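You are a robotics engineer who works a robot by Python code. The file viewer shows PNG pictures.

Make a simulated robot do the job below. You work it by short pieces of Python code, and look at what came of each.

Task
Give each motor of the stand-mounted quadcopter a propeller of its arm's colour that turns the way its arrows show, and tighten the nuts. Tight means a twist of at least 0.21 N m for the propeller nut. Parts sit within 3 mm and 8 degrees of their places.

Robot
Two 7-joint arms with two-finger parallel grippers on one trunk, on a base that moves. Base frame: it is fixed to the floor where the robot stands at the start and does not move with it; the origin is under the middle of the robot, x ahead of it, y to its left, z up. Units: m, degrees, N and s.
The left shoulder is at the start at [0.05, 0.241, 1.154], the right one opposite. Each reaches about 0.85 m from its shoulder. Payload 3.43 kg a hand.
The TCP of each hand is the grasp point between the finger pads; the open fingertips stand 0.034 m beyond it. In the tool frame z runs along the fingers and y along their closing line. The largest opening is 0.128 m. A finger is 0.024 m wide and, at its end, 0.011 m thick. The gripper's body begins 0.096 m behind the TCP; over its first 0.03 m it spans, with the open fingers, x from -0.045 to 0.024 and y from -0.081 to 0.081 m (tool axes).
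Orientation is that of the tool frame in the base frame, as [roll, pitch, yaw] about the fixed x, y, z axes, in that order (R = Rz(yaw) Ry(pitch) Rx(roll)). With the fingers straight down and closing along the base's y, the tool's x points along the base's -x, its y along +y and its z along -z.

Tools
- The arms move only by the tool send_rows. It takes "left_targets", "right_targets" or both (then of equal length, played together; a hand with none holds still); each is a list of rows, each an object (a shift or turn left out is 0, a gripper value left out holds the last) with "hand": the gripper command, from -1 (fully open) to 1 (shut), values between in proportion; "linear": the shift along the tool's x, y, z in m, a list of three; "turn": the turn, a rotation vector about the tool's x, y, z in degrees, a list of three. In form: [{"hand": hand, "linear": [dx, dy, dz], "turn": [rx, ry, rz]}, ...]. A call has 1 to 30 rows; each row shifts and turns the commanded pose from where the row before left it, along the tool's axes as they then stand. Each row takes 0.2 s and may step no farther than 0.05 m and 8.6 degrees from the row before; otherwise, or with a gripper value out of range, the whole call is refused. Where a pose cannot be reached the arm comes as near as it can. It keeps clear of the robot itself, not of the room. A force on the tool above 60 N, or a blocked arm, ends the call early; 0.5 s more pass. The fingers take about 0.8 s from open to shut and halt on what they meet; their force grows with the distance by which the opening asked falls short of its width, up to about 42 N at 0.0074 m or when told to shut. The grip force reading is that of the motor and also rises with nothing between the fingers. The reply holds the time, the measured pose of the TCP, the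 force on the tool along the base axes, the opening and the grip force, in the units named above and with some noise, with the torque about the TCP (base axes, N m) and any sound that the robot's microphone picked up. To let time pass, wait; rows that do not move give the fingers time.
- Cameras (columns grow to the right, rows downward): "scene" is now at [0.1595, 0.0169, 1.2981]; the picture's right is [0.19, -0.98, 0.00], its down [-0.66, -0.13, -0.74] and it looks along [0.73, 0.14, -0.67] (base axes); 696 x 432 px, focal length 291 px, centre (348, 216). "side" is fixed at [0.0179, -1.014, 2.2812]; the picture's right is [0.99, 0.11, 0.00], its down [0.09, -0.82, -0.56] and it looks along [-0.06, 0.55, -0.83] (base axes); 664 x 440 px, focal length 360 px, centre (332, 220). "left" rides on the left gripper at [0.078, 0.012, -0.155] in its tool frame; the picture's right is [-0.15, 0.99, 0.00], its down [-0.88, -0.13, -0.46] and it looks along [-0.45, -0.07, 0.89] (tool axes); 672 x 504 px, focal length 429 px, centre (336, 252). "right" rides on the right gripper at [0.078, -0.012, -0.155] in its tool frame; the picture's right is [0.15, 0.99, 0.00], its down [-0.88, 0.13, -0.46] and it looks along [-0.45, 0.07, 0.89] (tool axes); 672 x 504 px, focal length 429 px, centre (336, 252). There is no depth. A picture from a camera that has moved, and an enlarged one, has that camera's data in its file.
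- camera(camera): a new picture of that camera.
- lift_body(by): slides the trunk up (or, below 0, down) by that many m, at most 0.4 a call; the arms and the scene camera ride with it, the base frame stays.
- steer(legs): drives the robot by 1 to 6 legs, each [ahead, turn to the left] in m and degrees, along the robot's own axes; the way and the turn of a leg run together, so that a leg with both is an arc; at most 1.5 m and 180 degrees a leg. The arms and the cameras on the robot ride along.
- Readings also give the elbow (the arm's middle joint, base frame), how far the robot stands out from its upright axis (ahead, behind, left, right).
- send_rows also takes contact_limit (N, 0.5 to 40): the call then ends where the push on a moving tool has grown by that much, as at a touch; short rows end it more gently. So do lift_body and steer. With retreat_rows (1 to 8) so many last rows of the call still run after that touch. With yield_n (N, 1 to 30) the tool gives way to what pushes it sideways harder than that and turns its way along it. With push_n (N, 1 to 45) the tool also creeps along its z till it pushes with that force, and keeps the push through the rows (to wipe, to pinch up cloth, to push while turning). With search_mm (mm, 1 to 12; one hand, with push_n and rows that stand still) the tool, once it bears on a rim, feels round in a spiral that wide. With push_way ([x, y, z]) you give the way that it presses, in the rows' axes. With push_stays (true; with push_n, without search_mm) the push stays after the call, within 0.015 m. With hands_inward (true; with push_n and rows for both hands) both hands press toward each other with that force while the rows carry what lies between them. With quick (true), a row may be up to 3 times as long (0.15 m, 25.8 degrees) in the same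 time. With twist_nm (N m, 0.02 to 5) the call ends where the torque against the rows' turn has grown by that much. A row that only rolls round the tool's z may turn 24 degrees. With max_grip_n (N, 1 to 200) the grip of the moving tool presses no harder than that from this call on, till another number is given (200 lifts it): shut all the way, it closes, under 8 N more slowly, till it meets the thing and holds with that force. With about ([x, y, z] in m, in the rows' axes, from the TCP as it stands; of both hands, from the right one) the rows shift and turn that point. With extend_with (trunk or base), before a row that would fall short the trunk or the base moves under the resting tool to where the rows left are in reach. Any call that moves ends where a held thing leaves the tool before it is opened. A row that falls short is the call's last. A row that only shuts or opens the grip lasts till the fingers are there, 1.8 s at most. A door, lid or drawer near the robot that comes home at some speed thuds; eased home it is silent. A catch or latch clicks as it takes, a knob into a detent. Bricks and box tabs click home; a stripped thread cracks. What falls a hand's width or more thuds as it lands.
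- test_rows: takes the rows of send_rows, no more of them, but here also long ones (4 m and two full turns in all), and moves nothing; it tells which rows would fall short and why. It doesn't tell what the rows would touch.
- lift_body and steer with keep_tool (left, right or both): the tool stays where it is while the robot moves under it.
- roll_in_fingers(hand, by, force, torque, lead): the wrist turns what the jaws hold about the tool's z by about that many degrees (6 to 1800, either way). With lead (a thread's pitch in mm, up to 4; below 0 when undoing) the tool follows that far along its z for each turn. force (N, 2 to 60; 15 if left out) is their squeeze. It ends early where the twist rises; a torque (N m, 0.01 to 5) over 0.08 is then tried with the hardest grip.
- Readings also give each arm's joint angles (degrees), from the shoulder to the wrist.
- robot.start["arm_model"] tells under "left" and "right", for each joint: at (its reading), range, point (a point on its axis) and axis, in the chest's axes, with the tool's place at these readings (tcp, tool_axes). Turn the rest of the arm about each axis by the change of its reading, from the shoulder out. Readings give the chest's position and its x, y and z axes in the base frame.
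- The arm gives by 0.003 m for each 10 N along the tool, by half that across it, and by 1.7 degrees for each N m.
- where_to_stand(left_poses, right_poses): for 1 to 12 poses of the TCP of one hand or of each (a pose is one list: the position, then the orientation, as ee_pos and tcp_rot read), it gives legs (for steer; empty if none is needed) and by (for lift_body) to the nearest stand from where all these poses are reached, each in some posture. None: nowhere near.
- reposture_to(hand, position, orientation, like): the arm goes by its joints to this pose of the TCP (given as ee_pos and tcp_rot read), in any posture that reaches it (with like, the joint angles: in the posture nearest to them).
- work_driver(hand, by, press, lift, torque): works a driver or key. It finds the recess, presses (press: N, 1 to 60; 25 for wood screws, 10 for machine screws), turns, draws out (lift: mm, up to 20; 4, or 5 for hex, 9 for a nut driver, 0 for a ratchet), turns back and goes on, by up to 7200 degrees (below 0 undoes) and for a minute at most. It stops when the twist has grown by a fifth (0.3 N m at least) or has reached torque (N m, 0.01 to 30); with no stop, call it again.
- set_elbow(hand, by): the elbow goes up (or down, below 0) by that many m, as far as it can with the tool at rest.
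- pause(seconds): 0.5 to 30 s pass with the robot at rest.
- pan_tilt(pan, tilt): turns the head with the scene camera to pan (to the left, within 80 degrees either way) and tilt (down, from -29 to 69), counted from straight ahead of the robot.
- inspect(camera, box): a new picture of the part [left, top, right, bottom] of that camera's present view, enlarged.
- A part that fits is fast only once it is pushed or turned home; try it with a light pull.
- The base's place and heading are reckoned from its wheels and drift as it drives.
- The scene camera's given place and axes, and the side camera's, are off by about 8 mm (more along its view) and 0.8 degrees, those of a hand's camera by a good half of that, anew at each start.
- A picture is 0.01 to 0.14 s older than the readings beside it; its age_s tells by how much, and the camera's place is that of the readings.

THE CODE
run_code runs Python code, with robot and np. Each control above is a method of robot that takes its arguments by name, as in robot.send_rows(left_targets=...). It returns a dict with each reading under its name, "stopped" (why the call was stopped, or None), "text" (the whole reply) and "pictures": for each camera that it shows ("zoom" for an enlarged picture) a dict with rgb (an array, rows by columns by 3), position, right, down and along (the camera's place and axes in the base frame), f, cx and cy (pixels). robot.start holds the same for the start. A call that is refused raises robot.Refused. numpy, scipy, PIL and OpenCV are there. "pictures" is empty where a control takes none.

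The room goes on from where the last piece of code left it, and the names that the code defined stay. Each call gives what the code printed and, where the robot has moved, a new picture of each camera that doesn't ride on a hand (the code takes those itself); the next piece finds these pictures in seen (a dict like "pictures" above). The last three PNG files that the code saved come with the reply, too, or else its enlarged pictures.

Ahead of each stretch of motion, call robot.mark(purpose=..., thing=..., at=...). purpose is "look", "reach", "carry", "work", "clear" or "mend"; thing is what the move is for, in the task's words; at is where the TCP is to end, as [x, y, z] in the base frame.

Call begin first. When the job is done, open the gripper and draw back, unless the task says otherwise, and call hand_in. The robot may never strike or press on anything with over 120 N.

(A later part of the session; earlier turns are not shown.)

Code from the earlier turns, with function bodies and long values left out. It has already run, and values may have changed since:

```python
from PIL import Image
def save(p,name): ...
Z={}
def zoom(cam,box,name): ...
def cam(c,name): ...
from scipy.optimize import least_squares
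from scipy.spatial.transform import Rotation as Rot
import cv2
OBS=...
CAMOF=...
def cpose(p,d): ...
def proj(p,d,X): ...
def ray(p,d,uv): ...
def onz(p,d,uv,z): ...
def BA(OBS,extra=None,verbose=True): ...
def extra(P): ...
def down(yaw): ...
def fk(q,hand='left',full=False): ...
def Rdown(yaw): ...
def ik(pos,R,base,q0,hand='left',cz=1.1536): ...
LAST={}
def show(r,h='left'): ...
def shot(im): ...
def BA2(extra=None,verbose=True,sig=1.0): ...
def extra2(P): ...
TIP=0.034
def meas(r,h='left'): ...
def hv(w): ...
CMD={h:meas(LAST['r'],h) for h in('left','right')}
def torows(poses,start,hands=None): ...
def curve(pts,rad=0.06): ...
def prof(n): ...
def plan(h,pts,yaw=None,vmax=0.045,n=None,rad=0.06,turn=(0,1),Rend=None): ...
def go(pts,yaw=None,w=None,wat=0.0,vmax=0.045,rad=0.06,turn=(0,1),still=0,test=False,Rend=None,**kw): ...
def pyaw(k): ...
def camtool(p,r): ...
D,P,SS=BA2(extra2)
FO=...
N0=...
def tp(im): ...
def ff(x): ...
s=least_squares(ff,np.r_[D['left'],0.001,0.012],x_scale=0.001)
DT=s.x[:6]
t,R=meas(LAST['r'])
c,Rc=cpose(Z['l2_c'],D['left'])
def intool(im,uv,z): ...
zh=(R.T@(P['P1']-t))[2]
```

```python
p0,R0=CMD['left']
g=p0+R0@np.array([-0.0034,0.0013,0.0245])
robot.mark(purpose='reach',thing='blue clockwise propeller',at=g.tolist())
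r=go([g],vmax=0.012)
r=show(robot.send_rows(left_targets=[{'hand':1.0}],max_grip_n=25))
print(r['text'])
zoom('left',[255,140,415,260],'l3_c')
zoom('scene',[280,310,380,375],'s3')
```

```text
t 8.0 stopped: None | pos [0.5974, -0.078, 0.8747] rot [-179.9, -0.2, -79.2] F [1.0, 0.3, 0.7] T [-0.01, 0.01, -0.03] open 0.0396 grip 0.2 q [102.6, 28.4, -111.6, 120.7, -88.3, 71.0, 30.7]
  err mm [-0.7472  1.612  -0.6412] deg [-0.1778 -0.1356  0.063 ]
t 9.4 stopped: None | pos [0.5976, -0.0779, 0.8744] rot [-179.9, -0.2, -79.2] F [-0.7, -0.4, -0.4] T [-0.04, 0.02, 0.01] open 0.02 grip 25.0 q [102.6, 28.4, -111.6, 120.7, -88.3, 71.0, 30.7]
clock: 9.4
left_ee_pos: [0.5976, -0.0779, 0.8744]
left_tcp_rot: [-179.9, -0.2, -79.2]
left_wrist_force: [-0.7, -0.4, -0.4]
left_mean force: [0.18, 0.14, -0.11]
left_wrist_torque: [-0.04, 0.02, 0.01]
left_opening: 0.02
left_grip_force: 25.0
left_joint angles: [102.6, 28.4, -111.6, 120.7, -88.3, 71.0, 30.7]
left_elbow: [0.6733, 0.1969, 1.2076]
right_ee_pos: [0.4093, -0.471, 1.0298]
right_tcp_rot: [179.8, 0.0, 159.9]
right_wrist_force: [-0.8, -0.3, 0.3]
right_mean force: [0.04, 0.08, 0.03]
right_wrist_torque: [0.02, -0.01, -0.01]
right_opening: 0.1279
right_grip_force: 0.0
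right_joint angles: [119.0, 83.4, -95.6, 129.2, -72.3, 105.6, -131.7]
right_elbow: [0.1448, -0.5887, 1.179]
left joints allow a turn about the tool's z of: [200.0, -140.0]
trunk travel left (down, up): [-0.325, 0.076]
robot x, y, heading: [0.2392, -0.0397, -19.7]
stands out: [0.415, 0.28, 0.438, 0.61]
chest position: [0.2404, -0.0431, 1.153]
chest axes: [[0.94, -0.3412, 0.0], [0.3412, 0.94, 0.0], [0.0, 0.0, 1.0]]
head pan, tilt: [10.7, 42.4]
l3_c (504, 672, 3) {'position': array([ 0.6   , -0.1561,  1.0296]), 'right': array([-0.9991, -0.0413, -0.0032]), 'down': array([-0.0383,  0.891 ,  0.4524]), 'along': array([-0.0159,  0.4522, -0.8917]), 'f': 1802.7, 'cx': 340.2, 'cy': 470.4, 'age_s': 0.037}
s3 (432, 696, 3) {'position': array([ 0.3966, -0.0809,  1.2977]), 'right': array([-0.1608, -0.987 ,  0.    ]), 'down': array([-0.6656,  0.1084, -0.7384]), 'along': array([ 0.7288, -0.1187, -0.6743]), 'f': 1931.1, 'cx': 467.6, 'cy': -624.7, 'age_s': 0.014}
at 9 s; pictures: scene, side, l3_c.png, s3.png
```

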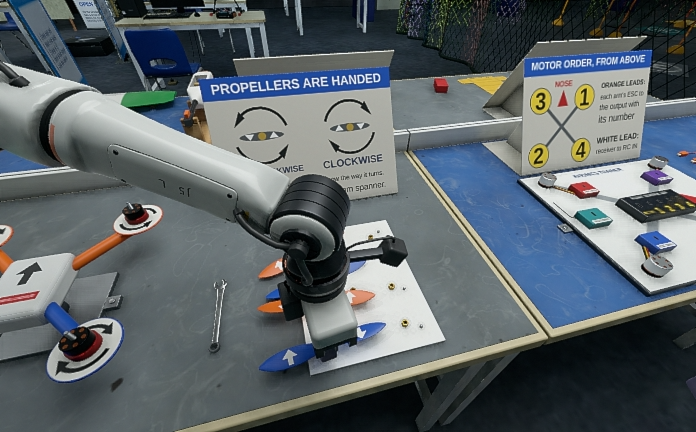

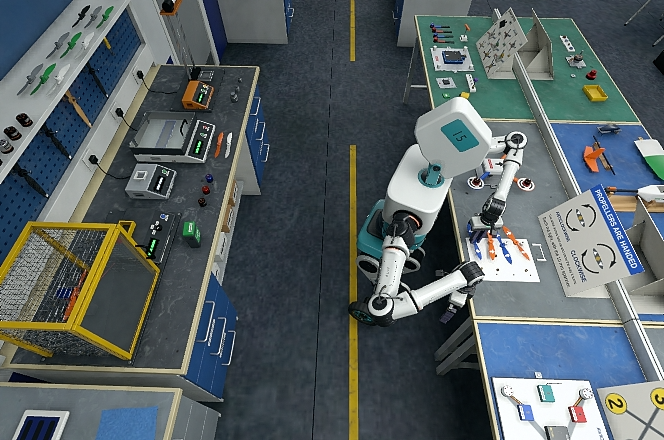

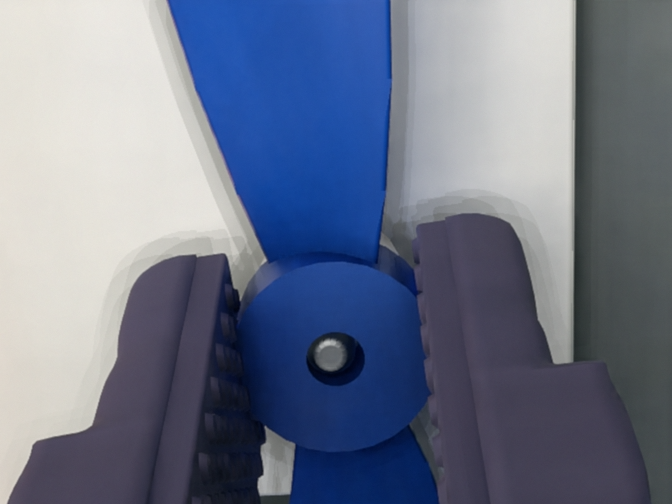

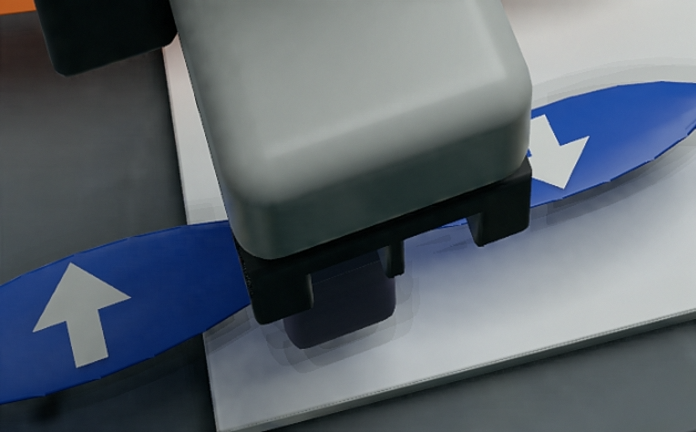

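```python
zoom('left',[0,0,336,252],'l3_a'); cam('left','l3')
for z in (0.026,0.027,0.028,0.029): print(intool('l3_c',(335,357),z)*1000, np.linalg.norm(intool('l3_c',(335,262),z)-intool('l3_c',(335,452),z)))
for k in ['P2','P3','peg3','P4L','P3L','N3']: print(k,proj(Z['l3_a'],D['left'],P[k]))
print(proj(Z['l3_c'],D['left'],P['P1']))
```

```text
l3_a (504, 672, 3) {'position': array([ 0.6   , -0.1561,  1.0296]), 'right': array([-0.9991, -0.0413, -0.0032]), 'down': array([-0.0383,  0.891 ,  0.4524]), 'along': array([-0.0159,  0.4522, -0.8917]), 'f': 858.4, 'cx': 672.0, 'cy': 504.0, 'age_s': 0.037}
l3 {'position': array([ 0.6   , -0.1561,  1.0296]), 'right': array([-0.9991, -0.0413, -0.0032]), 'down': array([-0.0383,  0.891 ,  0.4524]), 'along': array([-0.0159,  0.4522, -0.8917]), 'f': 429.2, 'cx': 336.0, 'cy': 252.0, 'age_s': 0.037}
[ 0.7159 -0.237  26.    ] 0.023006467282802635
[ 0.2912 -0.3025 27.    ] 0.023130925025243068
[-0.1335 -0.368  28.    ] 0.023255382767683522
[-0.5582 -0.4335 29.    ] 0.023379840510123952
P2 [344.9133 458.4011]
P3 [126.8075 404.6598]
peg3 [ 38.4432 468.7467]
P4L [158.167  737.3061]
P3L [302.562  702.9528]
N3 [231.1055 149.3057]
[321.8382 344.537 ]
at 9 s; pictures: l3_a.png, l3.png
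```

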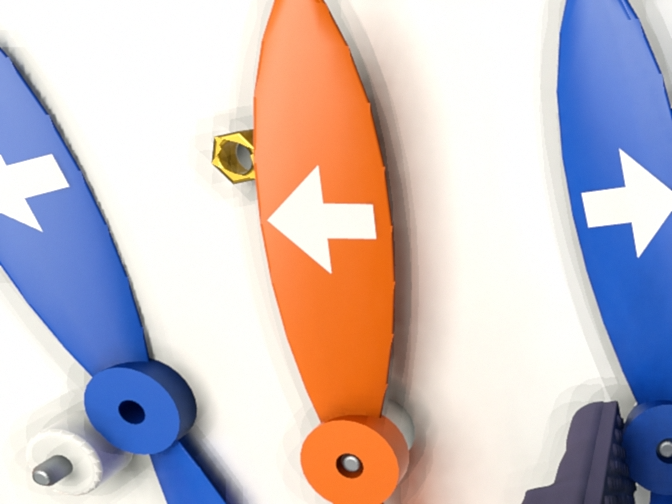

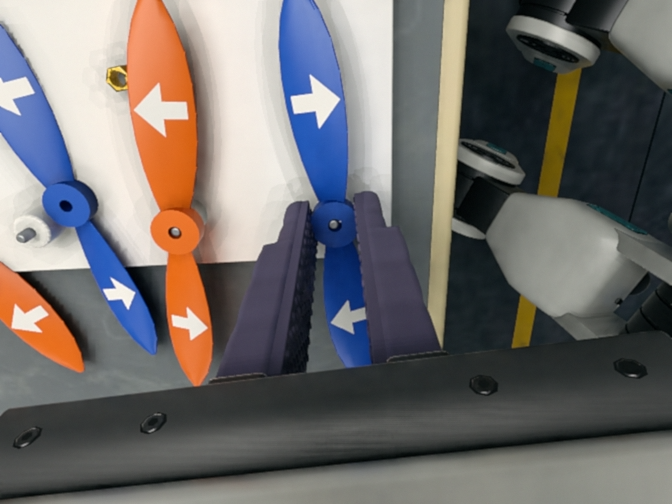

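```python
p0,R0=CMD['left']
h=np.r_[P['tNR'][:2],P['tNR'][2]+0.0365+0.014]
robot.mark(purpose='carry',thing='blue clockwise propeller',at=[*h[:2].tolist(),0.965])
def arc(p0,h,up=0.035,top=1.02):
    return [p0+[0,0,up],np.r_[p0[:2]*0.85+h[:2]*0.15,top],np.r_[h[:2],top+0.005],h]
pts=arc(p0,h)
go(pts,test=True,vmax=0.04)
r=go(pts,vmax=0.04,rad=0.07)
cam('left','l4')
zoom('left',[216,90,456,290],'l4_c')
```

```text
14 every row is in reach
t 12.6 stopped: None | pos [0.6173, 0.2294, 0.9936] rot [179.9, 0.1, -79.3] F [-0.3, -0.3, 0.2] T [0.01, -0.03, -0.03] open 0.02 grip 25.0 q [119.3, 98.0, -98.6, 135.6, -77.8, 107.2, -19.6]
  err mm [-0.3573  1.69    0.2249] deg [ 0.0797  0.1169 -0.037 ]
l4 {'position': array([0.6228, 0.1503, 1.1477]), 'right': array([-0.9992, -0.0401,  0.0012]), 'down': array([-0.0351,  0.8885,  0.4575]), 'along': array([-0.0194,  0.4571, -0.8892]), 'f': 429.2, 'cx': 336.0, 'cy': 252.0, 'age_s': 0.017}
l4_c (504, 672, 3) {'position': array([0.6228, 0.1503, 1.1477]), 'right': array([-0.9992, -0.0401,  0.0012]), 'down': array([-0.0351,  0.8885,  0.4575]), 'along': array([-0.0194,  0.4571, -0.8892]), 'f': 1081.6, 'cx': 336.0, 'cy': 408.2, 'age_s': 0.017}
at 13 s; pictures: scene, side, l4.png, l4_c.png
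```

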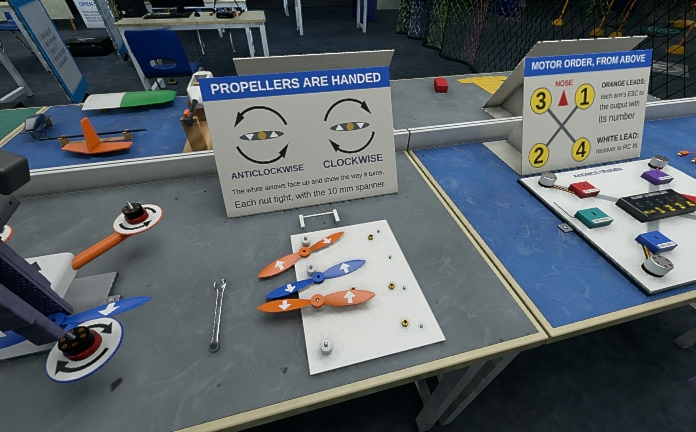

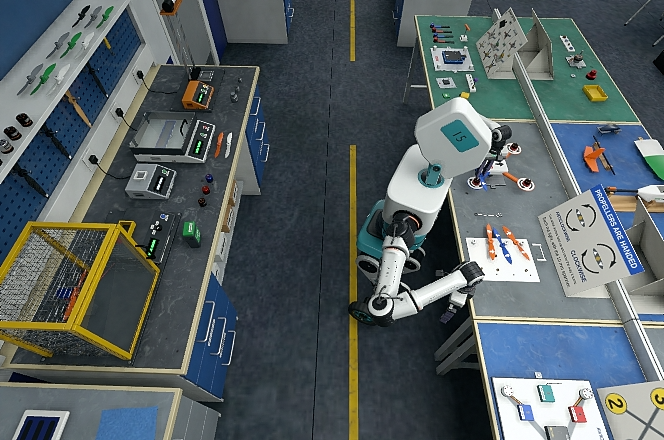

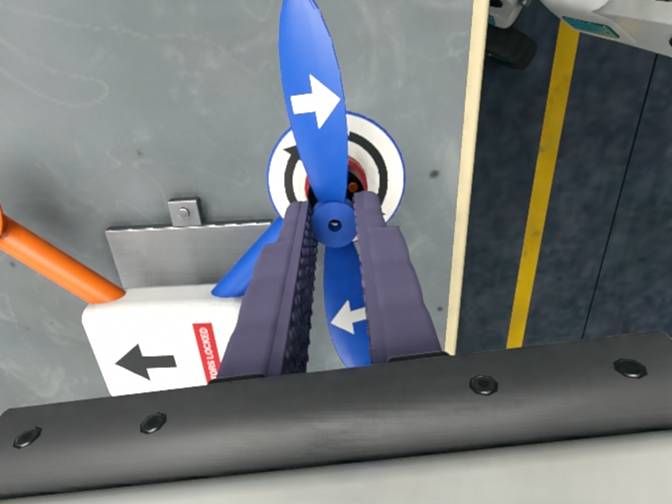

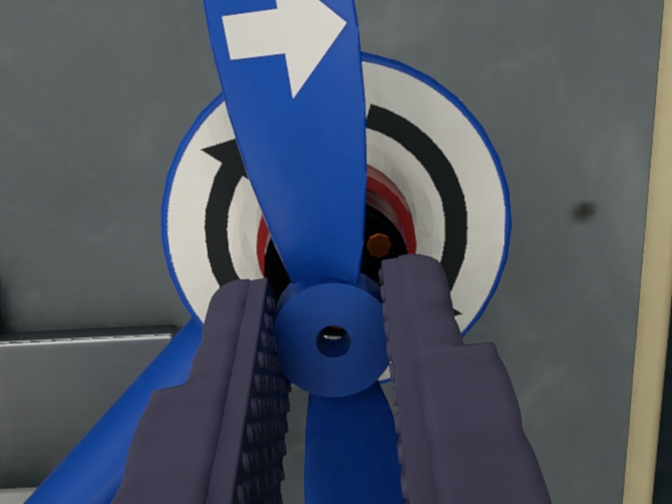

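```python
from scipy.ndimage import map_coordinates
from PIL import ImageDraw
def circ(c,r,a): return np.array(c)+r*np.stack([np.cos(a),np.sin(a),0*a],-1)
def rim_edges(p,d,rgb,c,r,span=0.004,n=180):
    img=np.asarray(rgb).astype(float); out=[]
    for a in np.linspace(0,2*np.pi,n,endpoint=False):
        rs=np.linspace(r-span,r+span,81)
        uv=proj(p,d,np.array(c)+rs[:,None]*np.array([np.cos(a),np.sin(a),0]))-0.5
        if uv.min()<1 or uv[:,0].max()>img.shape[1]-2 or uv[:,1].max()>img.shape[0]-2: continue
        col=np.stack([map_coordinates(img[...,k],[uv[:,1],uv[:,0]],order=1) for k in range(3)],-1)
        mn=col.min(1); sat=(col.max(1)-mn)/(col.max(1)+1)
        wh=(sat<0.2)&(mn>120)
        if not wh.any(): continue
        i0=np.where(wh)[0][0]
        if i0>45: continue
        j=i0
        while j<80 and wh[j]: j+=1
        if j>=74 or j-i0<4: continue
        lv=np.median(mn[i0:j]); k1=min(j+14,81)
        if sat[j:k1].max()<0.5: continue
        lo=mn[j:k1].min(); th=(lv+lo)/2
        k=max(i0,j-6)
        while k<80 and mn[k+1]>th: k+=1
        if k>=80: continue
        f=(mn[k]-th)/(mn[k]-mn[k+1]+1e-9); out.append(uv[k]+f*(uv[k+1]-uv[k])+0.5)
    return np.array(out)
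def back(p,d,uvs,z):
    c,R=cpose(p,d); v=np.c_[(uvs[:,0]-p['cx'])/p['f'],(uvs[:,1]-p['cy'])/p['f'],np.ones(len(uvs))]@R.T
    return c+v*((z-c[2])/v[:,2])[:,None]
ims=['z_NR','s1_NR','l0_mot','r0_mot']
x=np.r_[P['tNR'][:2],0.902,0.039]
for it,span in enumerate([0.008,0.005,0.003]):
    E={im:rim_edges(Z[im],D[CAMOF[im]]+SS.get(im,SS['z_quad']),Z[im]['rgb'],x[:3],x[3],span) for im in ims}
    def f(y):
        r=[]
        for im in ims:
            X=back(Z[im],D[CAMOF[im]]+SS.get(im,SS['z_quad']),E[im],y[2])
            if im!='s1_NR':
                g=np.array([-0.003,-0.0009,-0.0029]); X=(X-[0.7,0,0]-np.r_[g[:2],0])@Rot.from_euler('z',g[2]).as_matrix()+[0.7,0,0]
            r+=list((np.linalg.norm(X[:,:2]-y[:2],axis=1)-y[3])*1000)
        return np.array(r)
    s=least_squares(f,x,loss='cauchy',f_scale=0.3,x_scale=0.001); x=s.x; print(x,{k:len(v) for k,v in E.items()},np.median(abs(s.fun)))
DISC_Z,DISC_R=x[2],x[3]
def disc_tool(im,c0,R=None,draw=True):
    c=np.array(c0,float); R=R or DISC_R
    for span in (0.006,0.004,0.003):
        e=rim_edges(tp(im),DT,Z[im]['rgb'],c,R,span,360)
        s=least_squares(lambda y:(np.linalg.norm(back(tp(im),DT,e,y[2])[:,:2]-y[:2],axis=1)-R)*1000,c,loss='cauchy',f_scale=0.15,x_scale=0.001); c=s.x
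    print('disc in tool mm',c*1000,'n',len(e),'med',np.median(abs(s.fun)))
    if draw:
        I=Image.fromarray(Z[im]['rgb'].astype(np.uint8)); dr=ImageDraw.Draw(I)
        for u,v in e: dr.point((u,v),fill=(255,0,255))
        for u,v in proj(tp(im),DT,circ(c,R,np.linspace(0,6.28,60))): dr.ellipse([u-1,v-1,u+1,v+1],fill=(0,255,0))
        I.save(im+'_fit.png')
    return c
cd=disc_tool('l4_c',[0,0,CMD['left'][0][2]-DISC_Z])
print(CMD['left'][0][2]-DISC_Z)
print(intool('l4_c',(333,341),0.0275)*1000)
```

```text
Traceback (most recent call last):
  File "code24", line 34, in <module>
    E={im:rim_edges(Z[im],D[CAMOF[im]]+SS.get(im,SS['z_quad']),Z[im]['rgb'],x[:3],x[3],span) for im in ims}
                            ~~~~~^^^^
KeyError: 'z_NR'
at 13 s; pictures: none, as the robot has not moved
```

```python
CAMOF['z_NR']='scene'
x=np.r_[P['tNR'][:2],0.902,0.039]
for it,span in enumerate([0.008,0.005,0.003]):
    E={im:rim_edges(Z[im],D[CAMOF[im]]+SS.get(im,SS['z_quad']),Z[im]['rgb'],x[:3]+(0 if im=='s1_NR' else np.array([-0.0023,-0.0007,0])),x[3],span) for im in ims}
    def f(y):
        r=[]
        for im in ims:
            if len(E[im])==0: continue
            X=back(Z[im],D[CAMOF[im]]+SS.get(im,SS['z_quad']),E[im],y[2])
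            if im!='s1_NR':
                g=np.array([-0.003,-0.0009,-0.0029]); X=(X-[0.7,0,0]-np.r_[g[:2],0])@Rot.from_euler('z',g[2]).as_matrix()+[0.7,0,0]
            r+=list((np.linalg.norm(X[:,:2]-y[:2],axis=1)-y[3])*1000)
        return np.array(r)
    s=least_squares(f,x,loss='cauchy',f_scale=0.3,x_scale=0.001); x=s.x; print(x,{k:len(v) for k,v in E.items()},np.median(abs(s.fun)))
DISC_Z,DISC_R=x[2],x[3]
def disc_tool(im,c0,R=None,draw=True):
    c=np.array(c0,float); R=R or DISC_R
    for span in (0.006,0.004,0.003):
        e=rim_edges(tp(im),DT,Z[im]['rgb'],c,R,span,360)
        s=least_squares(lambda y:(np.linalg.norm(back(tp(im),DT,e,y[2])[:,:2]-y[:2],axis=1)-R)*1000,c,loss='cauchy',f_scale=0.15,x_scale=0.001); c=s.x
    print('disc in tool mm',c*1000,'n',len(e),'med',np.median(abs(s.fun)))
    if draw:
        I=Image.fromarray(Z[im]['rgb'].astype(np.uint8)); dr=ImageDraw.Draw(I)
        for u,v in e: dr.point((u,v),fill=(255,0,255))
        for u,v in proj(tp(im),DT,circ(c,R,np.linspace(0,6.28,60))): dr.ellipse([u-1,v-1,u+1,v+1],fill=(0,255,0))
        I.save(im+'_fit.png')
    return c
cd=disc_tool('l4_c',[0,0,CMD['left'][0][2]-DISC_Z])
print(CMD['left'][0][2]-DISC_Z)
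print(intool('l4_c',(333,341),0.0275)*1000)
```

```text
[0.6175 0.2277 0.9026 0.0402] {'z_NR': 145, 's1_NR': 141, 'l0_mot': 179, 'r0_mot': 103} 0.1472353515649047
[0.6175 0.2277 0.9026 0.0402] {'z_NR': 145, 's1_NR': 151, 'l0_mot': 179, 'r0_mot': 103} 0.15016168408035074
[0.6175 0.2278 0.9025 0.0402] {'z_NR': 145, 's1_NR': 164, 'l0_mot': 179, 'r0_mot': 103} 0.13889964463870835
disc in tool mm [ 0.6381  0.6123 89.7837] n 210 med 0.024350542418512255
0.09082666729435163
[-0.1391 -0.3085 27.5   ]
at 13 s; pictures: l4_c_fit.png
```

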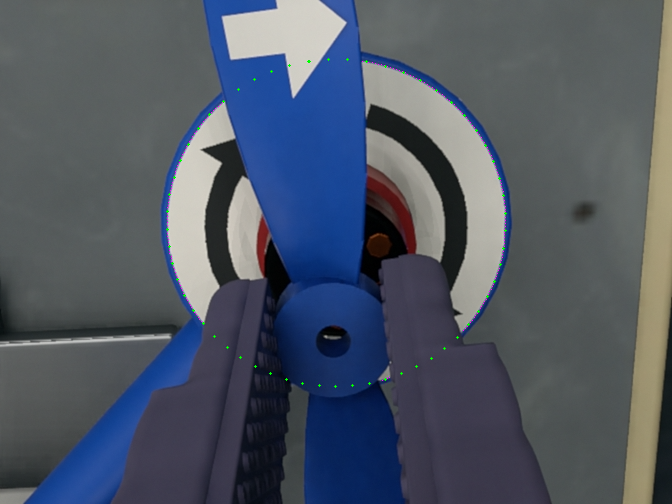

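```python
p0,R0=CMD['left']
g=p0+R0@np.array([0.0009,0.0009,0.0115])
r=go([g],vmax=0.007)
zoom('left',[216,90,456,290],'l5_c')
cd=disc_tool('l5_c',[0,0,0.078])
cd=disc_tool('l5_c',[0,0,0.078],R=0.040)
zoom('scene',[20,290,136,365],'s5')
```

```text
t 13.4 stopped: None | pos [0.6185, 0.2282, 0.9816] rot [179.9, 0.0, -79.2] F [0.0, 0.1, 0.0] T [-0.02, -0.01, 0.02] open 0.02 grip 24.9 q [117.8, 98.4, -99.8, 136.4, -79.6, 105.2, -19.6]
  err mm [ 1.5593  1.5419 -0.2751] deg [-0.0187  0.0982  0.0629]
l5_c (504, 672, 3) {'position': array([0.6213, 0.147 , 1.1355]), 'right': array([-0.9992, -0.0398, -0.0003]), 'down': array([-0.0356,  0.8886,  0.4573]), 'along': array([-0.0179,  0.457 , -0.8893]), 'f': 1081.6, 'cx': 336.0, 'cy': 408.2, 'age_s': 0.021}
disc in tool mm [-1.4265 -0.1788 78.2334] n 209 med 0.02523823771660022
disc in tool mm [-0.9895 -0.1136 76.9498] n 209 med 0.024933863939827217
s5 (432, 696, 3) {'position': array([ 0.3966, -0.081 ,  1.2964]), 'right': array([-0.1608, -0.987 ,  0.    ]), 'down': array([-0.6656,  0.1084, -0.7384]), 'along': array([ 0.7288, -0.1187, -0.6743]), 'f': 1673.6, 'cx': 1903.2, 'cy': -426.2, 'age_s': 0.03}
at 13 s; pictures: scene, side, l5_c.png, l5_c_fit.png, s5.png
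```

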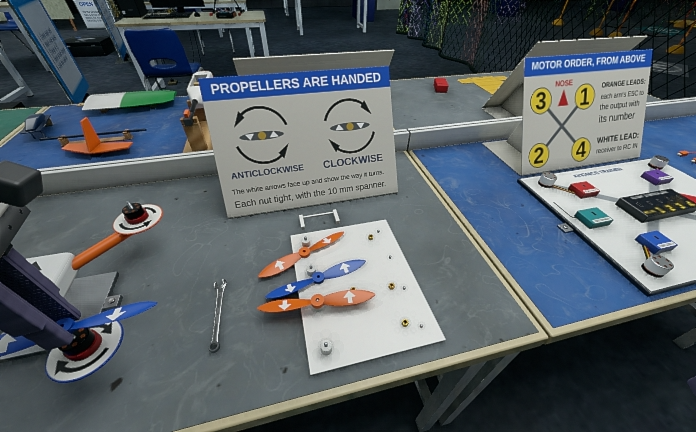

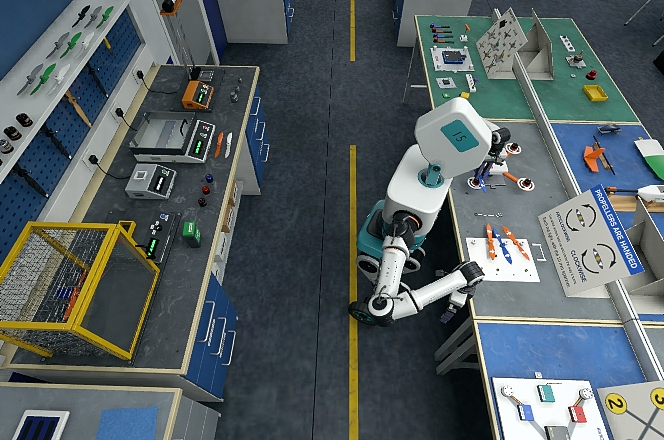

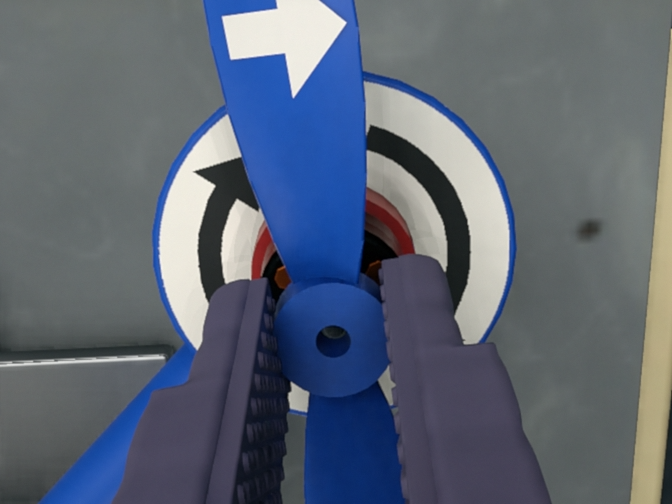

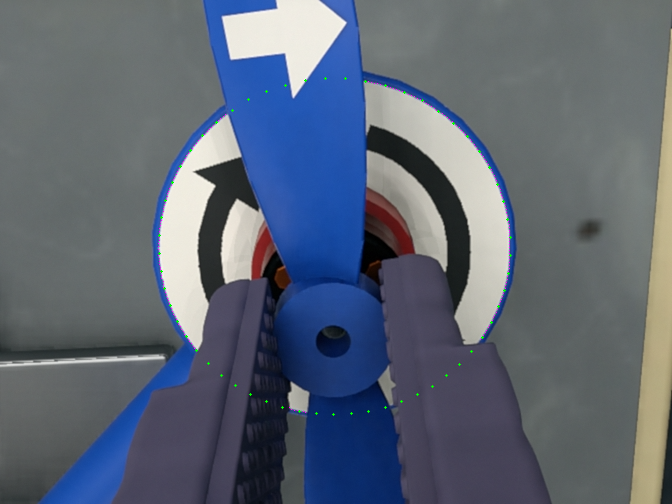

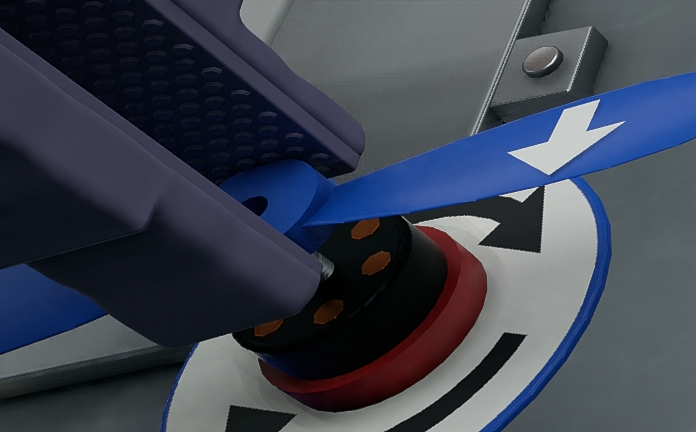

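```python
rows=[{'linear':[-0.0009,0.0001,0.0005]}]+[{'linear':[0,0,0.002]}]*8
r=show(robot.send_rows(left_targets=rows,contact_limit=4)); print(r['text'][:600])
zoom('left',[216,90,456,290],'l6_c')
cd=disc_tool('l6_c',[0,0,0.072],draw=False)
zoom('scene',[20,290,136,365],'s6')
```

```text
t 15.7 stopped: None | pos [0.618, 0.229, 0.9652] rot [179.9, 0.0, -79.2] F [0.5, 0.6, 0.9] T [0.0, -0.04, 0.01] open 0.02 grip 24.8 q [115.5, 99.8, -101.5, 137.2, -82.7, 102.5, -20.6]
clock: 15.7
left_ee_pos: [0.618, 0.229, 0.9652]
left_tcp_rot: [179.9, 0.0, -79.2]
left_wrist_force: [0.5, 0.6, 0.9]
left_wrist_torque: [0.0, -0.04, 0.01]
left_opening: 0.02
left_grip_force: 24.8
left_joint angles: [115.5, 99.8, -101.5, 137.2, -82.7, 102.5, -20.6]
left_elbow: [0.4493, 0.4683, 1.1359]
right_ee_pos: [0.4092, -0.471, 1.0299]
right_tcp_rot: [179.8, 0.0, 159.9]
right_wrist_force: [0.2, -0.3, -0.3]
right_wrist_torque: [0.01, 0.01, 0.01]
right_opening: 0.1279
right_grip_force: 0.2
right_joint angles: [119.1, 83.3, -95.5, 129.1, -72.1, 105.8, -131.7]
right_elbow: [0.149, -0.5917, 1.180
l6_c (504, 672, 3) {'position': array([0.6207, 0.1489, 1.1184]), 'right': array([-0.9992, -0.0398,  0.0027]), 'down': array([-0.0342,  0.889 ,  0.4566]), 'along': array([-0.0206,  0.4562, -0.8897]), 'f': 1081.6, 'cx': 336.0, 'cy': 408.2, 'age_s': 0.046}
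disc in tool mm [ 0.2563 -0.1868 61.1845] n 205 med 0.026995348937783326
s6 (432, 696, 3) {'position': array([ 0.3964, -0.081 ,  1.2964]), 'right': array([-0.1607, -0.987 , -0.0001]), 'down': array([-0.6655,  0.1084, -0.7385]), 'along': array([ 0.7289, -0.1187, -0.6742]), 'f': 1673.6, 'cx': 1903.2, 'cy': -426.2, 'age_s': 0.023}
at 16 s; pictures: scene, side, l6_c.png, s6.png
```

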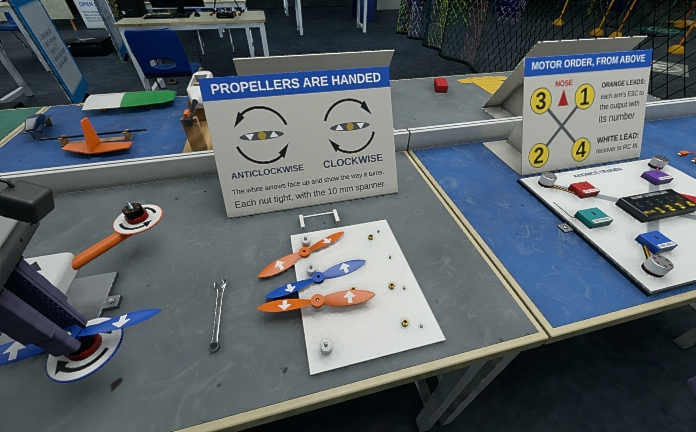

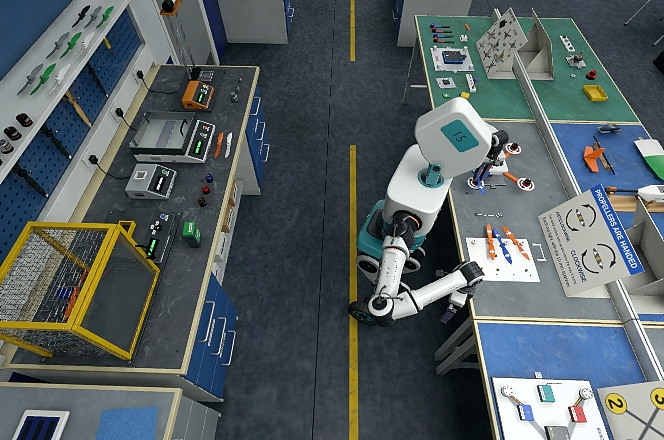

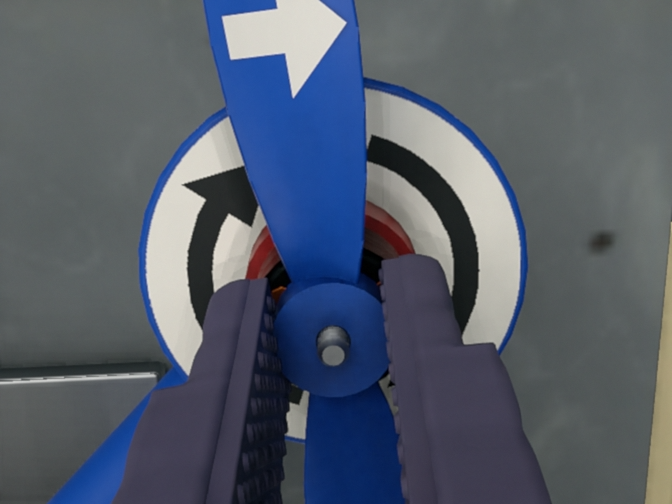

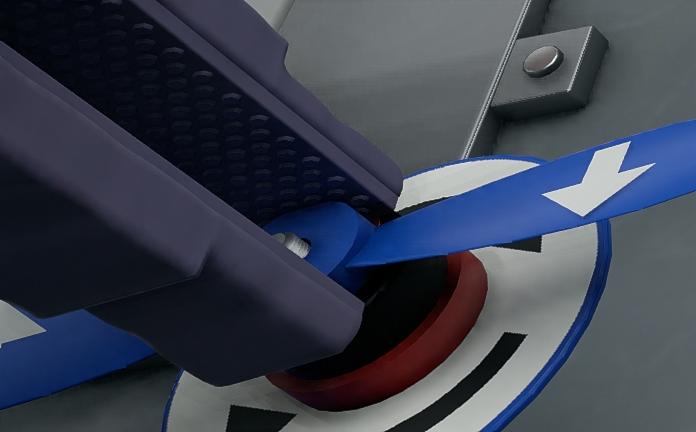

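```python
def integ(rows,start):
    p,R=start
    for q in rows:
        p=p+R@np.array(q.get('linear',[0,0,0]),float); R=R@Rot.from_rotvec(np.radians(q.get('turn',[0,0,0]))).as_matrix()
    return p,R
CMD['left']=integ(rows,CMD['left']); print(CMD['left'][0])
SEAT={'NR':CMD['left'][0].copy()}
def send(rows,**kw):
    r=robot.send_rows(left_targets=rows,**kw)
    CMD['left']=meas(r) if (r['stopped'] or 'push_n' in kw) else integ(rows,CMD['left'])
    return show(r)
p0=CMD['left'][0]
robot.mark(purpose='clear',thing='blue clockwise propeller',at=(p0+[0,0,0.04]).tolist())
send([{'hand':hv(0.040)}])
zoom('left',[276,180,396,270],'l7_c')
tgt=np.r_[P['P2'][:2],P['P2'][2]+TIP+0.018]
robot.mark(purpose='reach',thing='orange anticlockwise propeller',at=[*tgt[:2].tolist(),0.875])
r=go([p0+[0,0,0.055],np.r_[tgt[:2]*0.7+p0[:2]*0.3,1.0],tgt+[0,0,0.045],tgt],pyaw('P2'),rad=0.05,turn=(0.15,0.9))
zoom('left',[255,150,415,270],'l8_c')
cam('left','l8')
```

```text
[0.6167 0.2275 0.9654]
t 16.2 stopped: None | pos [0.618, 0.2289, 0.9652] rot [180.0, 0.0, -79.2] F [-0.3, -0.1, 0.2] T [0.0, 0.0, 0.02] open 0.0401 grip 0.0 q [115.5, 99.8, -101.4, 137.3, -82.7, 102.5, -20.6]
l7_c (504, 672, 3) {'position': array([0.6207, 0.1489, 1.1184]), 'right': array([-0.9992, -0.0398,  0.0022]), 'down': array([-0.0344,  0.889 ,  0.4565]), 'along': array([-0.0201,  0.4561, -0.8898]), 'f': 2403.6, 'cx': 336.0, 'cy': 403.2, 'age_s': 0.032}
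t 19.1 stopped: None | pos [0.6743, -0.071, 0.8994] rot [179.9, -0.1, -91.2] F [0.0, 0.2, -0.8] T [-0.04, -0.01, 0.0] open 0.0401 grip 0.0 q [102.8, 33.0, -108.7, 109.1, -83.4, 75.5, 2.4]
  err mm [0.508  2.7006 0.6806] deg [-0.0981  0.1018 -0.2607]
l8_c (504, 672, 3) {'position': array([ 0.6607, -0.1495,  1.0551]), 'right': array([-0.9863,  0.1652,  0.0015]), 'down': array([0.1478, 0.8788, 0.4536]), 'along': array([ 0.0736,  0.4477, -0.8911]), 'f': 1802.7, 'cx': 340.2, 'cy': 428.4, 'age_s': 0.027}
l8 {'position': array([ 0.6607, -0.1495,  1.0551]), 'right': array([-0.9863,  0.1652,  0.0015]), 'down': array([0.1478, 0.8788, 0.4536]), 'along': array([ 0.0736,  0.4477, -0.8911]), 'f': 429.2, 'cx': 336.0, 'cy': 252.0, 'age_s': 0.027}
at 19 s; pictures: scene, side, l7_c.png, l8_c.png, l8.png
```

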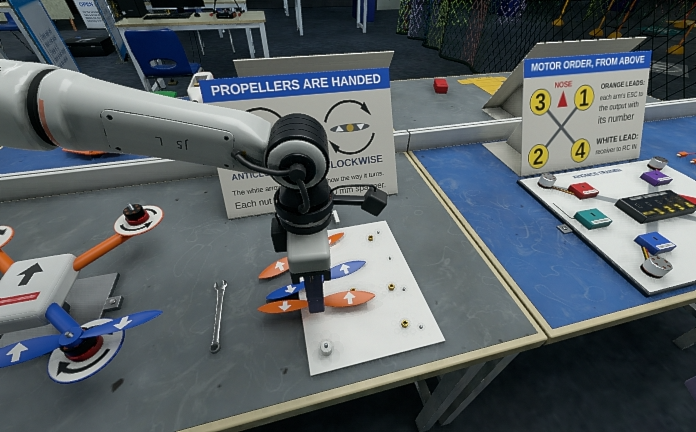

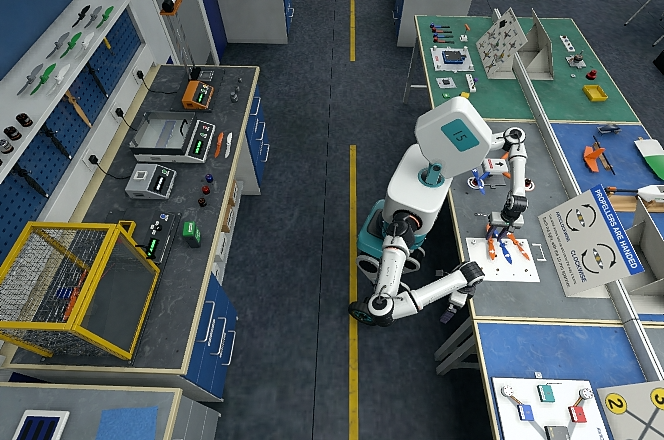

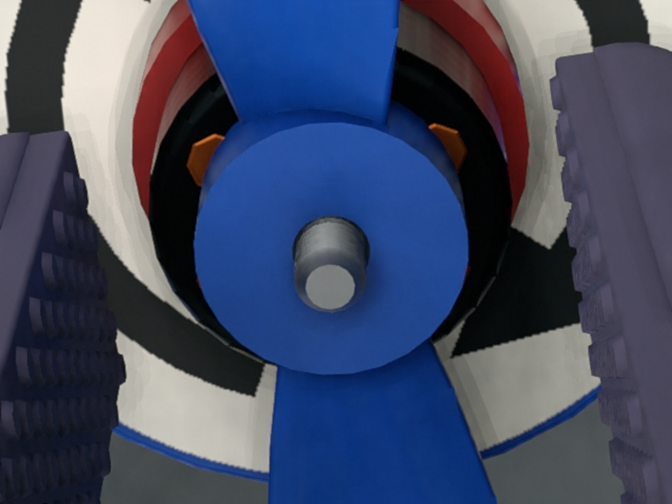

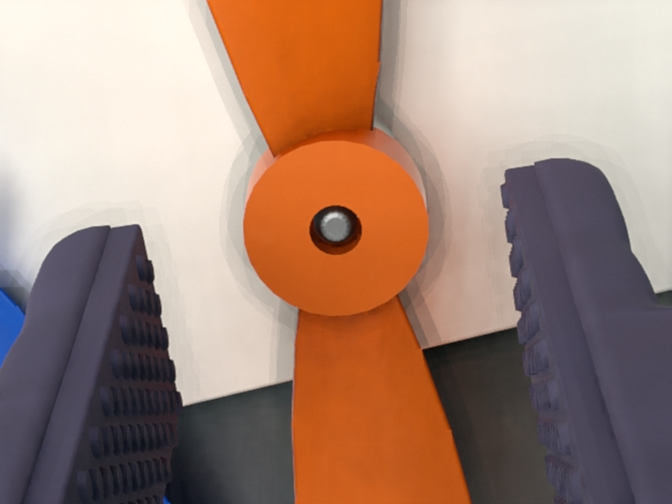

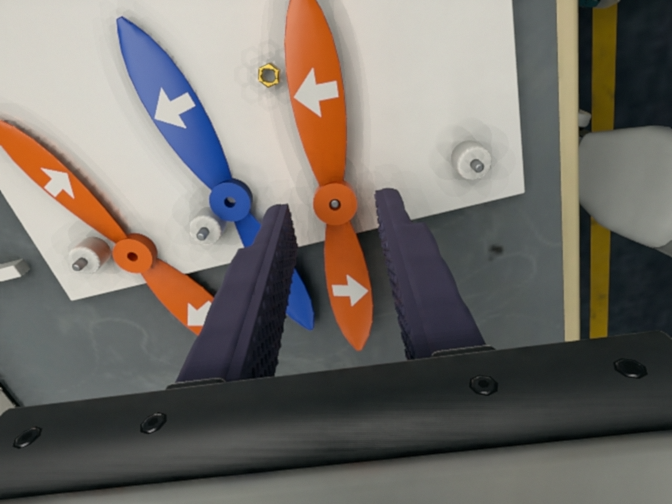

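```python
def grad_edges(p,d,rgb,c,r,span,angs):
    img=cv2.GaussianBlur(np.asarray(rgb).astype(np.float32),(0,0),0.8); out=[]
    for a in angs:
        rs=np.linspace(r-span,r+span,41)
        uv=proj(p,d,np.array(c)+rs[:,None]*np.array([np.cos(a),np.sin(a),0]))-0.5
        if uv.min()<1 or uv[:,0].max()>img.shape[1]-2 or uv[:,1].max()>img.shape[0]-2: continue
        col=np.stack([map_coordinates(img[...,k],[uv[:,1],uv[:,0]],order=1) for k in range(3)],-1)
        g=np.linalg.norm(np.gradient(col,axis=0),axis=1); k=g.argmax()
        if k in(0,40) or g[k]<0.3: continue
        m=g>0.6*g[k]; idx=np.where(m)[0]; idx=idx[abs(idx-k)<8]; w=g[idx]-0.6*g[k]
        out.append((uv[idx]*w[:,None]).sum(0)/w.sum()+0.5)
    return np.array(out)
def circ_tool(im,uv,z,R=0.0115,fixz=False,angs=None,spans=(0.0008,0.0004,0.0003),draw=False):
    c=intool(im,uv,z); angs=np.radians(np.arange(0,360,3)) if angs is None else np.radians(angs)
    for span in spans:
        e=grad_edges(tp(im),DT,Z[im]['rgb'],c,R,span,angs)
        s=least_squares(lambda y:np.r_[(np.linalg.norm(back(tp(im),DT,e,y[2])[:,:2]-y[:2],axis=1)-R)*1000,(y[2]-z)*(1e5 if fixz else 10)],c,loss='cauchy',f_scale=0.05,x_scale=0.001); c=s.x
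    print(im,'circle in tool mm',c*1000,'n',len(e),'med',np.median(abs(s.fun)).round(3))
    if draw:
        I=Image.fromarray(Z[im]['rgb'].astype(np.uint8)); dr=ImageDraw.Draw(I)
        for u,v in proj(tp(im),DT,circ(c,R,np.linspace(0,6.28,60))): dr.ellipse([u-1,v-1,u+1,v+1],fill=(0,255,0))
        I.save(im+'_fit.png')
    return c
circ_tool('l2_c',(354,181),0.052); circ_tool('l7_c',(331,250),0.0275); circ_tool('l6_c',(333,341),0.0275)
c=circ_tool('l8_c',(335.5,229),0.051)
p0,R0=CMD['left']
assert abs(c[0])<0.004 and abs(c[1])<0.003 and 0.048<c[2]<0.056
g=p0+R0@(c-[0,0,0.0278])
r=go([g],vmax=0.012)
r=send([{'hand':1.0}],max_grip_n=25)
zoom('left',[255,140,415,260],'l9_c')
hub=circ_tool('l9_c',(335,357),0.0278,draw=True,spans=(0.0015,0.0008,0.0004))
```

```text
l2_c circle in tool mm [-3.5859  1.4457 50.879 ] n 120 med 0.028
l7_c circle in tool mm [ 0.3411 -0.1652 26.9958] n 118 med 0.022
l6_c circle in tool mm [ 0.6184 -0.2299 25.693 ] n 93 med 0.031
l8_c circle in tool mm [ 1.1502 -0.1106 51.6544] n 120 med 0.026
t 19.9 stopped: None | pos [0.6739, -0.0738, 0.8759] rot [180.0, -0.1, -91.2] F [0.5, 0.6, -0.8] T [-0.01, 0.03, -0.02] open 0.0401 grip 0.1 q [100.0, 32.1, -110.1, 108.2, -86.3, 73.3, 3.0]
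  err mm [0.0163 1.0525 1.035 ] deg [-0.1     0.0019 -0.2606]
t 21.4 stopped: None | pos [0.6739, -0.0739, 0.8759] rot [180.0, -0.1, -91.2] F [-0.4, 0.0, 0.1] T [-0.02, 0.01, 0.01] open 0.0202 grip 24.6 q [100.0, 32.0, -110.1, 108.2, -86.3, 73.3, 3.0]
l9_c (504, 672, 3) {'position': array([ 0.6618, -0.1507,  1.03  ]), 'right': array([-0.9863,  0.1652, -0.0002]), 'down': array([0.1469, 0.8776, 0.4562]), 'along': array([ 0.0755,  0.4499, -0.8899]), 'f': 1802.7, 'cx': 340.2, 'cy': 470.4, 'age_s': 0.02}
l9_c circle in tool mm [ 0.0571  0.0616 28.3643] n 54 med 0.165
at 21 s; pictures: scene, side, l9_c.png, l9_c_fit.png
```

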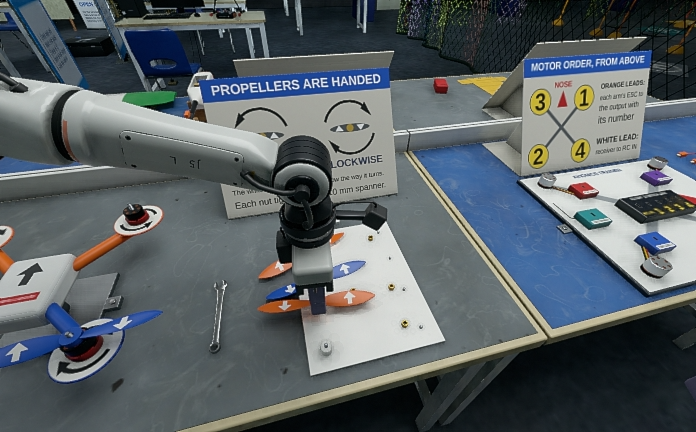

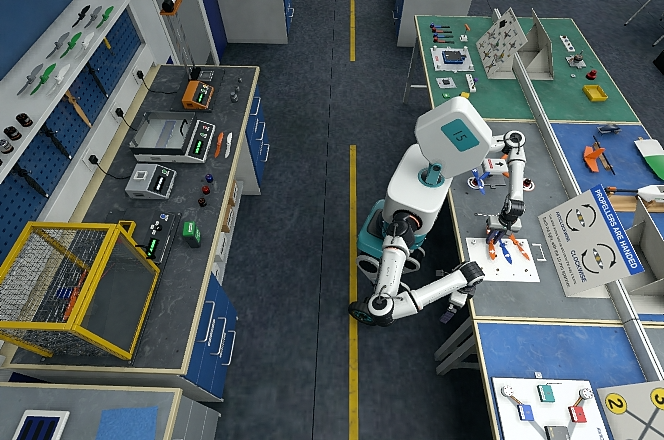

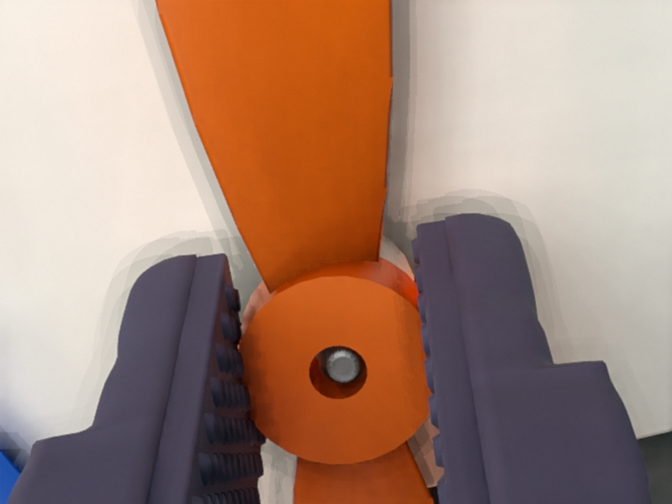

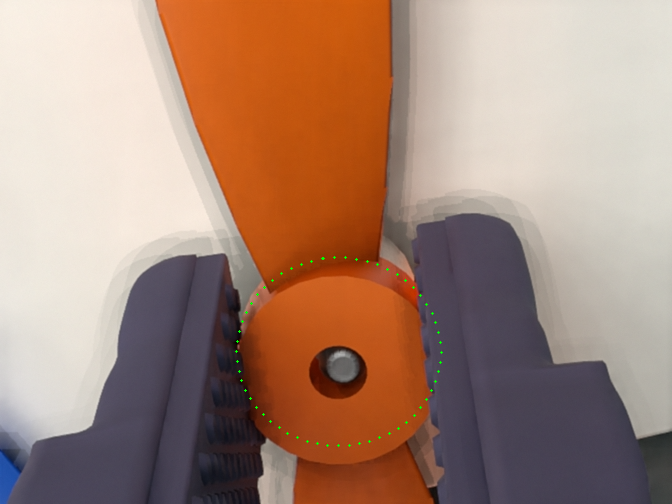

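```python
HA=np.r_[-55:56:3,125:236:3]
hub=circ_tool('l9_c',(338,372),0.0282,angs=HA,spans=(0.0004,0.0003))
hole=circ_tool('l9_c',(338,372),hub[2],R=0.0034,fixz=True,spans=(0.0005,0.0003))
p0,R0=CMD['left']
h=np.r_[P['tFR'][:2]-(R0@np.r_[hub[:2],0])[:2],P['tFR'][2]+hub[2]+0.009+0.007]
robot.mark(purpose='carry',thing='orange anticlockwise propeller',at=[*h[:2].tolist(),0.966])
pts=arc(p0,h,top=1.015)
r=go(pts,vmax=0.04,rad=0.07,still=1)
zoom('left',[216,90,456,290],'l10_c')
cd=disc_tool('l10_c',[0,0,CMD['left'][0][2]-DISC_Z])
```

```text
l9_c circle in tool mm [-1.4025 -0.2393 26.6007] n 74 med 0.022
l9_c circle in tool mm [-1.3375 -0.1169 26.6007] n 99 med 0.105
t 24.8 stopped: None | pos [0.8676, 0.2487, 0.985] rot [180.0, -0.1, -91.2] F [0.1, 0.4, -0.2] T [-0.02, -0.03, 0.04] open 0.0202 grip 24.9 q [111.0, 64.9, -108.0, 74.8, -81.8, 93.4, -62.3]
  err mm [ 1.1138  1.2532 -0.4224] deg [-0.1     0.0019 -0.2606]
l10_c (504, 672, 3) {'position': array([0.8559, 0.1716, 1.1401]), 'right': array([-0.9862,  0.1653, -0.0009]), 'down': array([0.1468, 0.8787, 0.4544]), 'along': array([ 0.0759,  0.448 , -0.8908]), 'f': 1081.6, 'cx': 336.0, 'cy': 408.2, 'age_s': 0.034}
disc in tool mm [-0.6257  0.7855 81.0912] n 212 med 0.022470254458714645
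at 25 s; pictures: scene, side, l10_c.png, l10_c_fit.png
```

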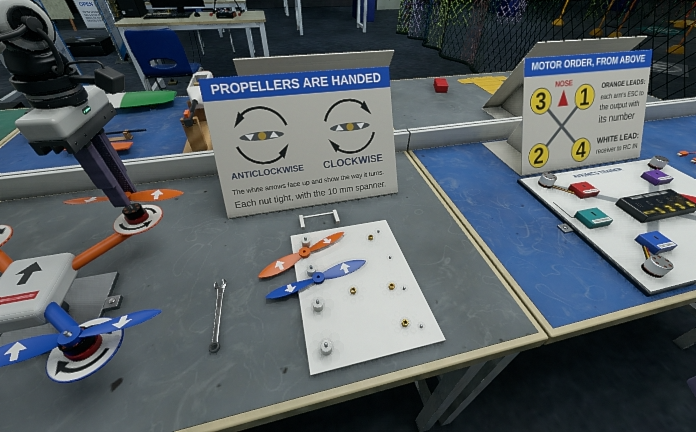

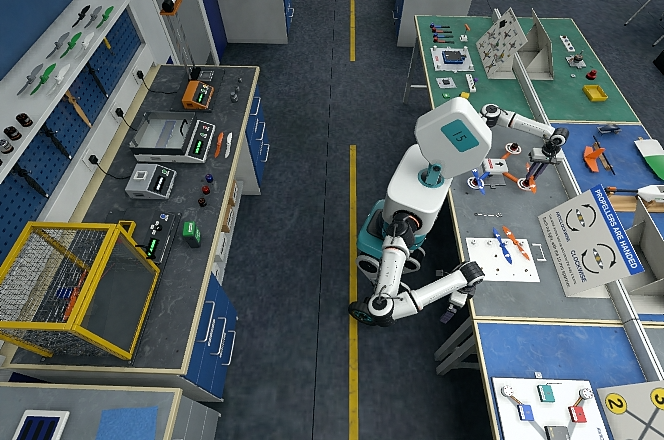

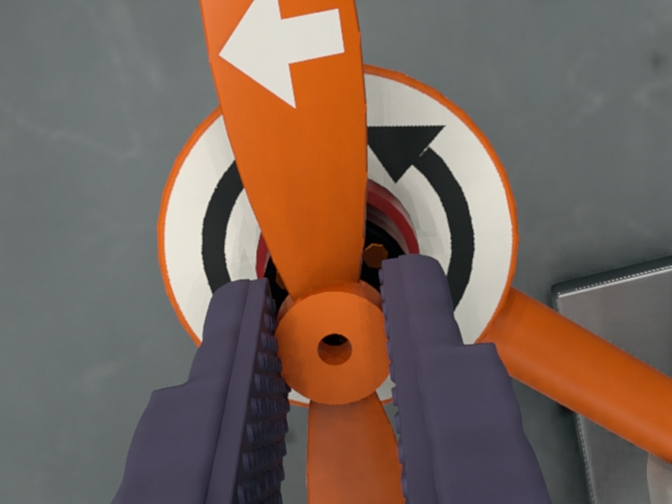

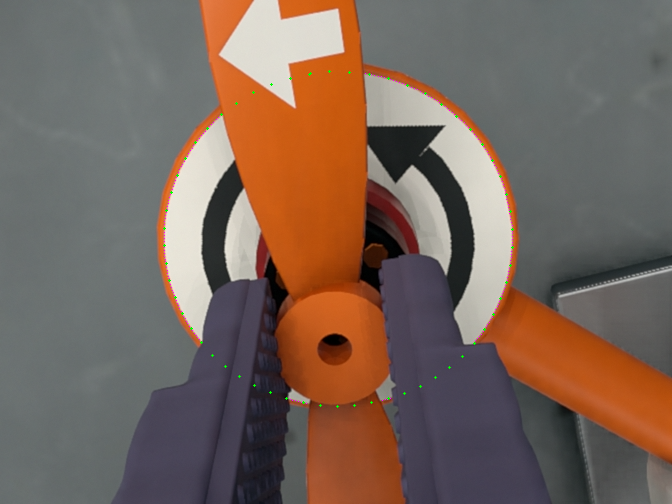

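```python
def seat_rows(d,first=0.003):
    n=int(np.ceil((d[2]-first)/0.002))
    return [{'linear':[float(d[0]),float(d[1]),first]}]+[{'linear':[0,0,float((d[2]-first)/n)]}]*n
d=cd-hub-np.array([-0.00008,0,0.0342]); print(d)
r=send(seat_rows(d),contact_limit=4)
zoom('left',[216,90,456,290],'l11_c')
cd=disc_tool('l11_c',hub+[0,0,0.036],draw=False)
```

```text
[0.0009 0.001  0.0203]
t 27.2 stopped: None | pos [0.8674, 0.2491, 0.965] rot [180.0, -0.1, -91.2] F [0.7, 1.6, 1.2] T [0.02, 0.01, 0.02] open 0.0202 grip 24.4 q [108.8, 65.6, -108.2, 76.1, -82.3, 90.8, -61.8]
l11_c (504, 672, 3) {'position': array([0.8538, 0.1706, 1.1188]), 'right': array([-0.9866,  0.1628,  0.0001]), 'down': array([0.1451, 0.879 , 0.4543]), 'along': array([ 0.0739,  0.4483, -0.8909]), 'f': 1081.6, 'cx': 336.0, 'cy': 408.2, 'age_s': 0.027}
disc in tool mm [-1.3341 -0.5719 61.2179] n 202 med 0.022484987713105448
at 27 s; pictures: scene, side, l11_c.png
```

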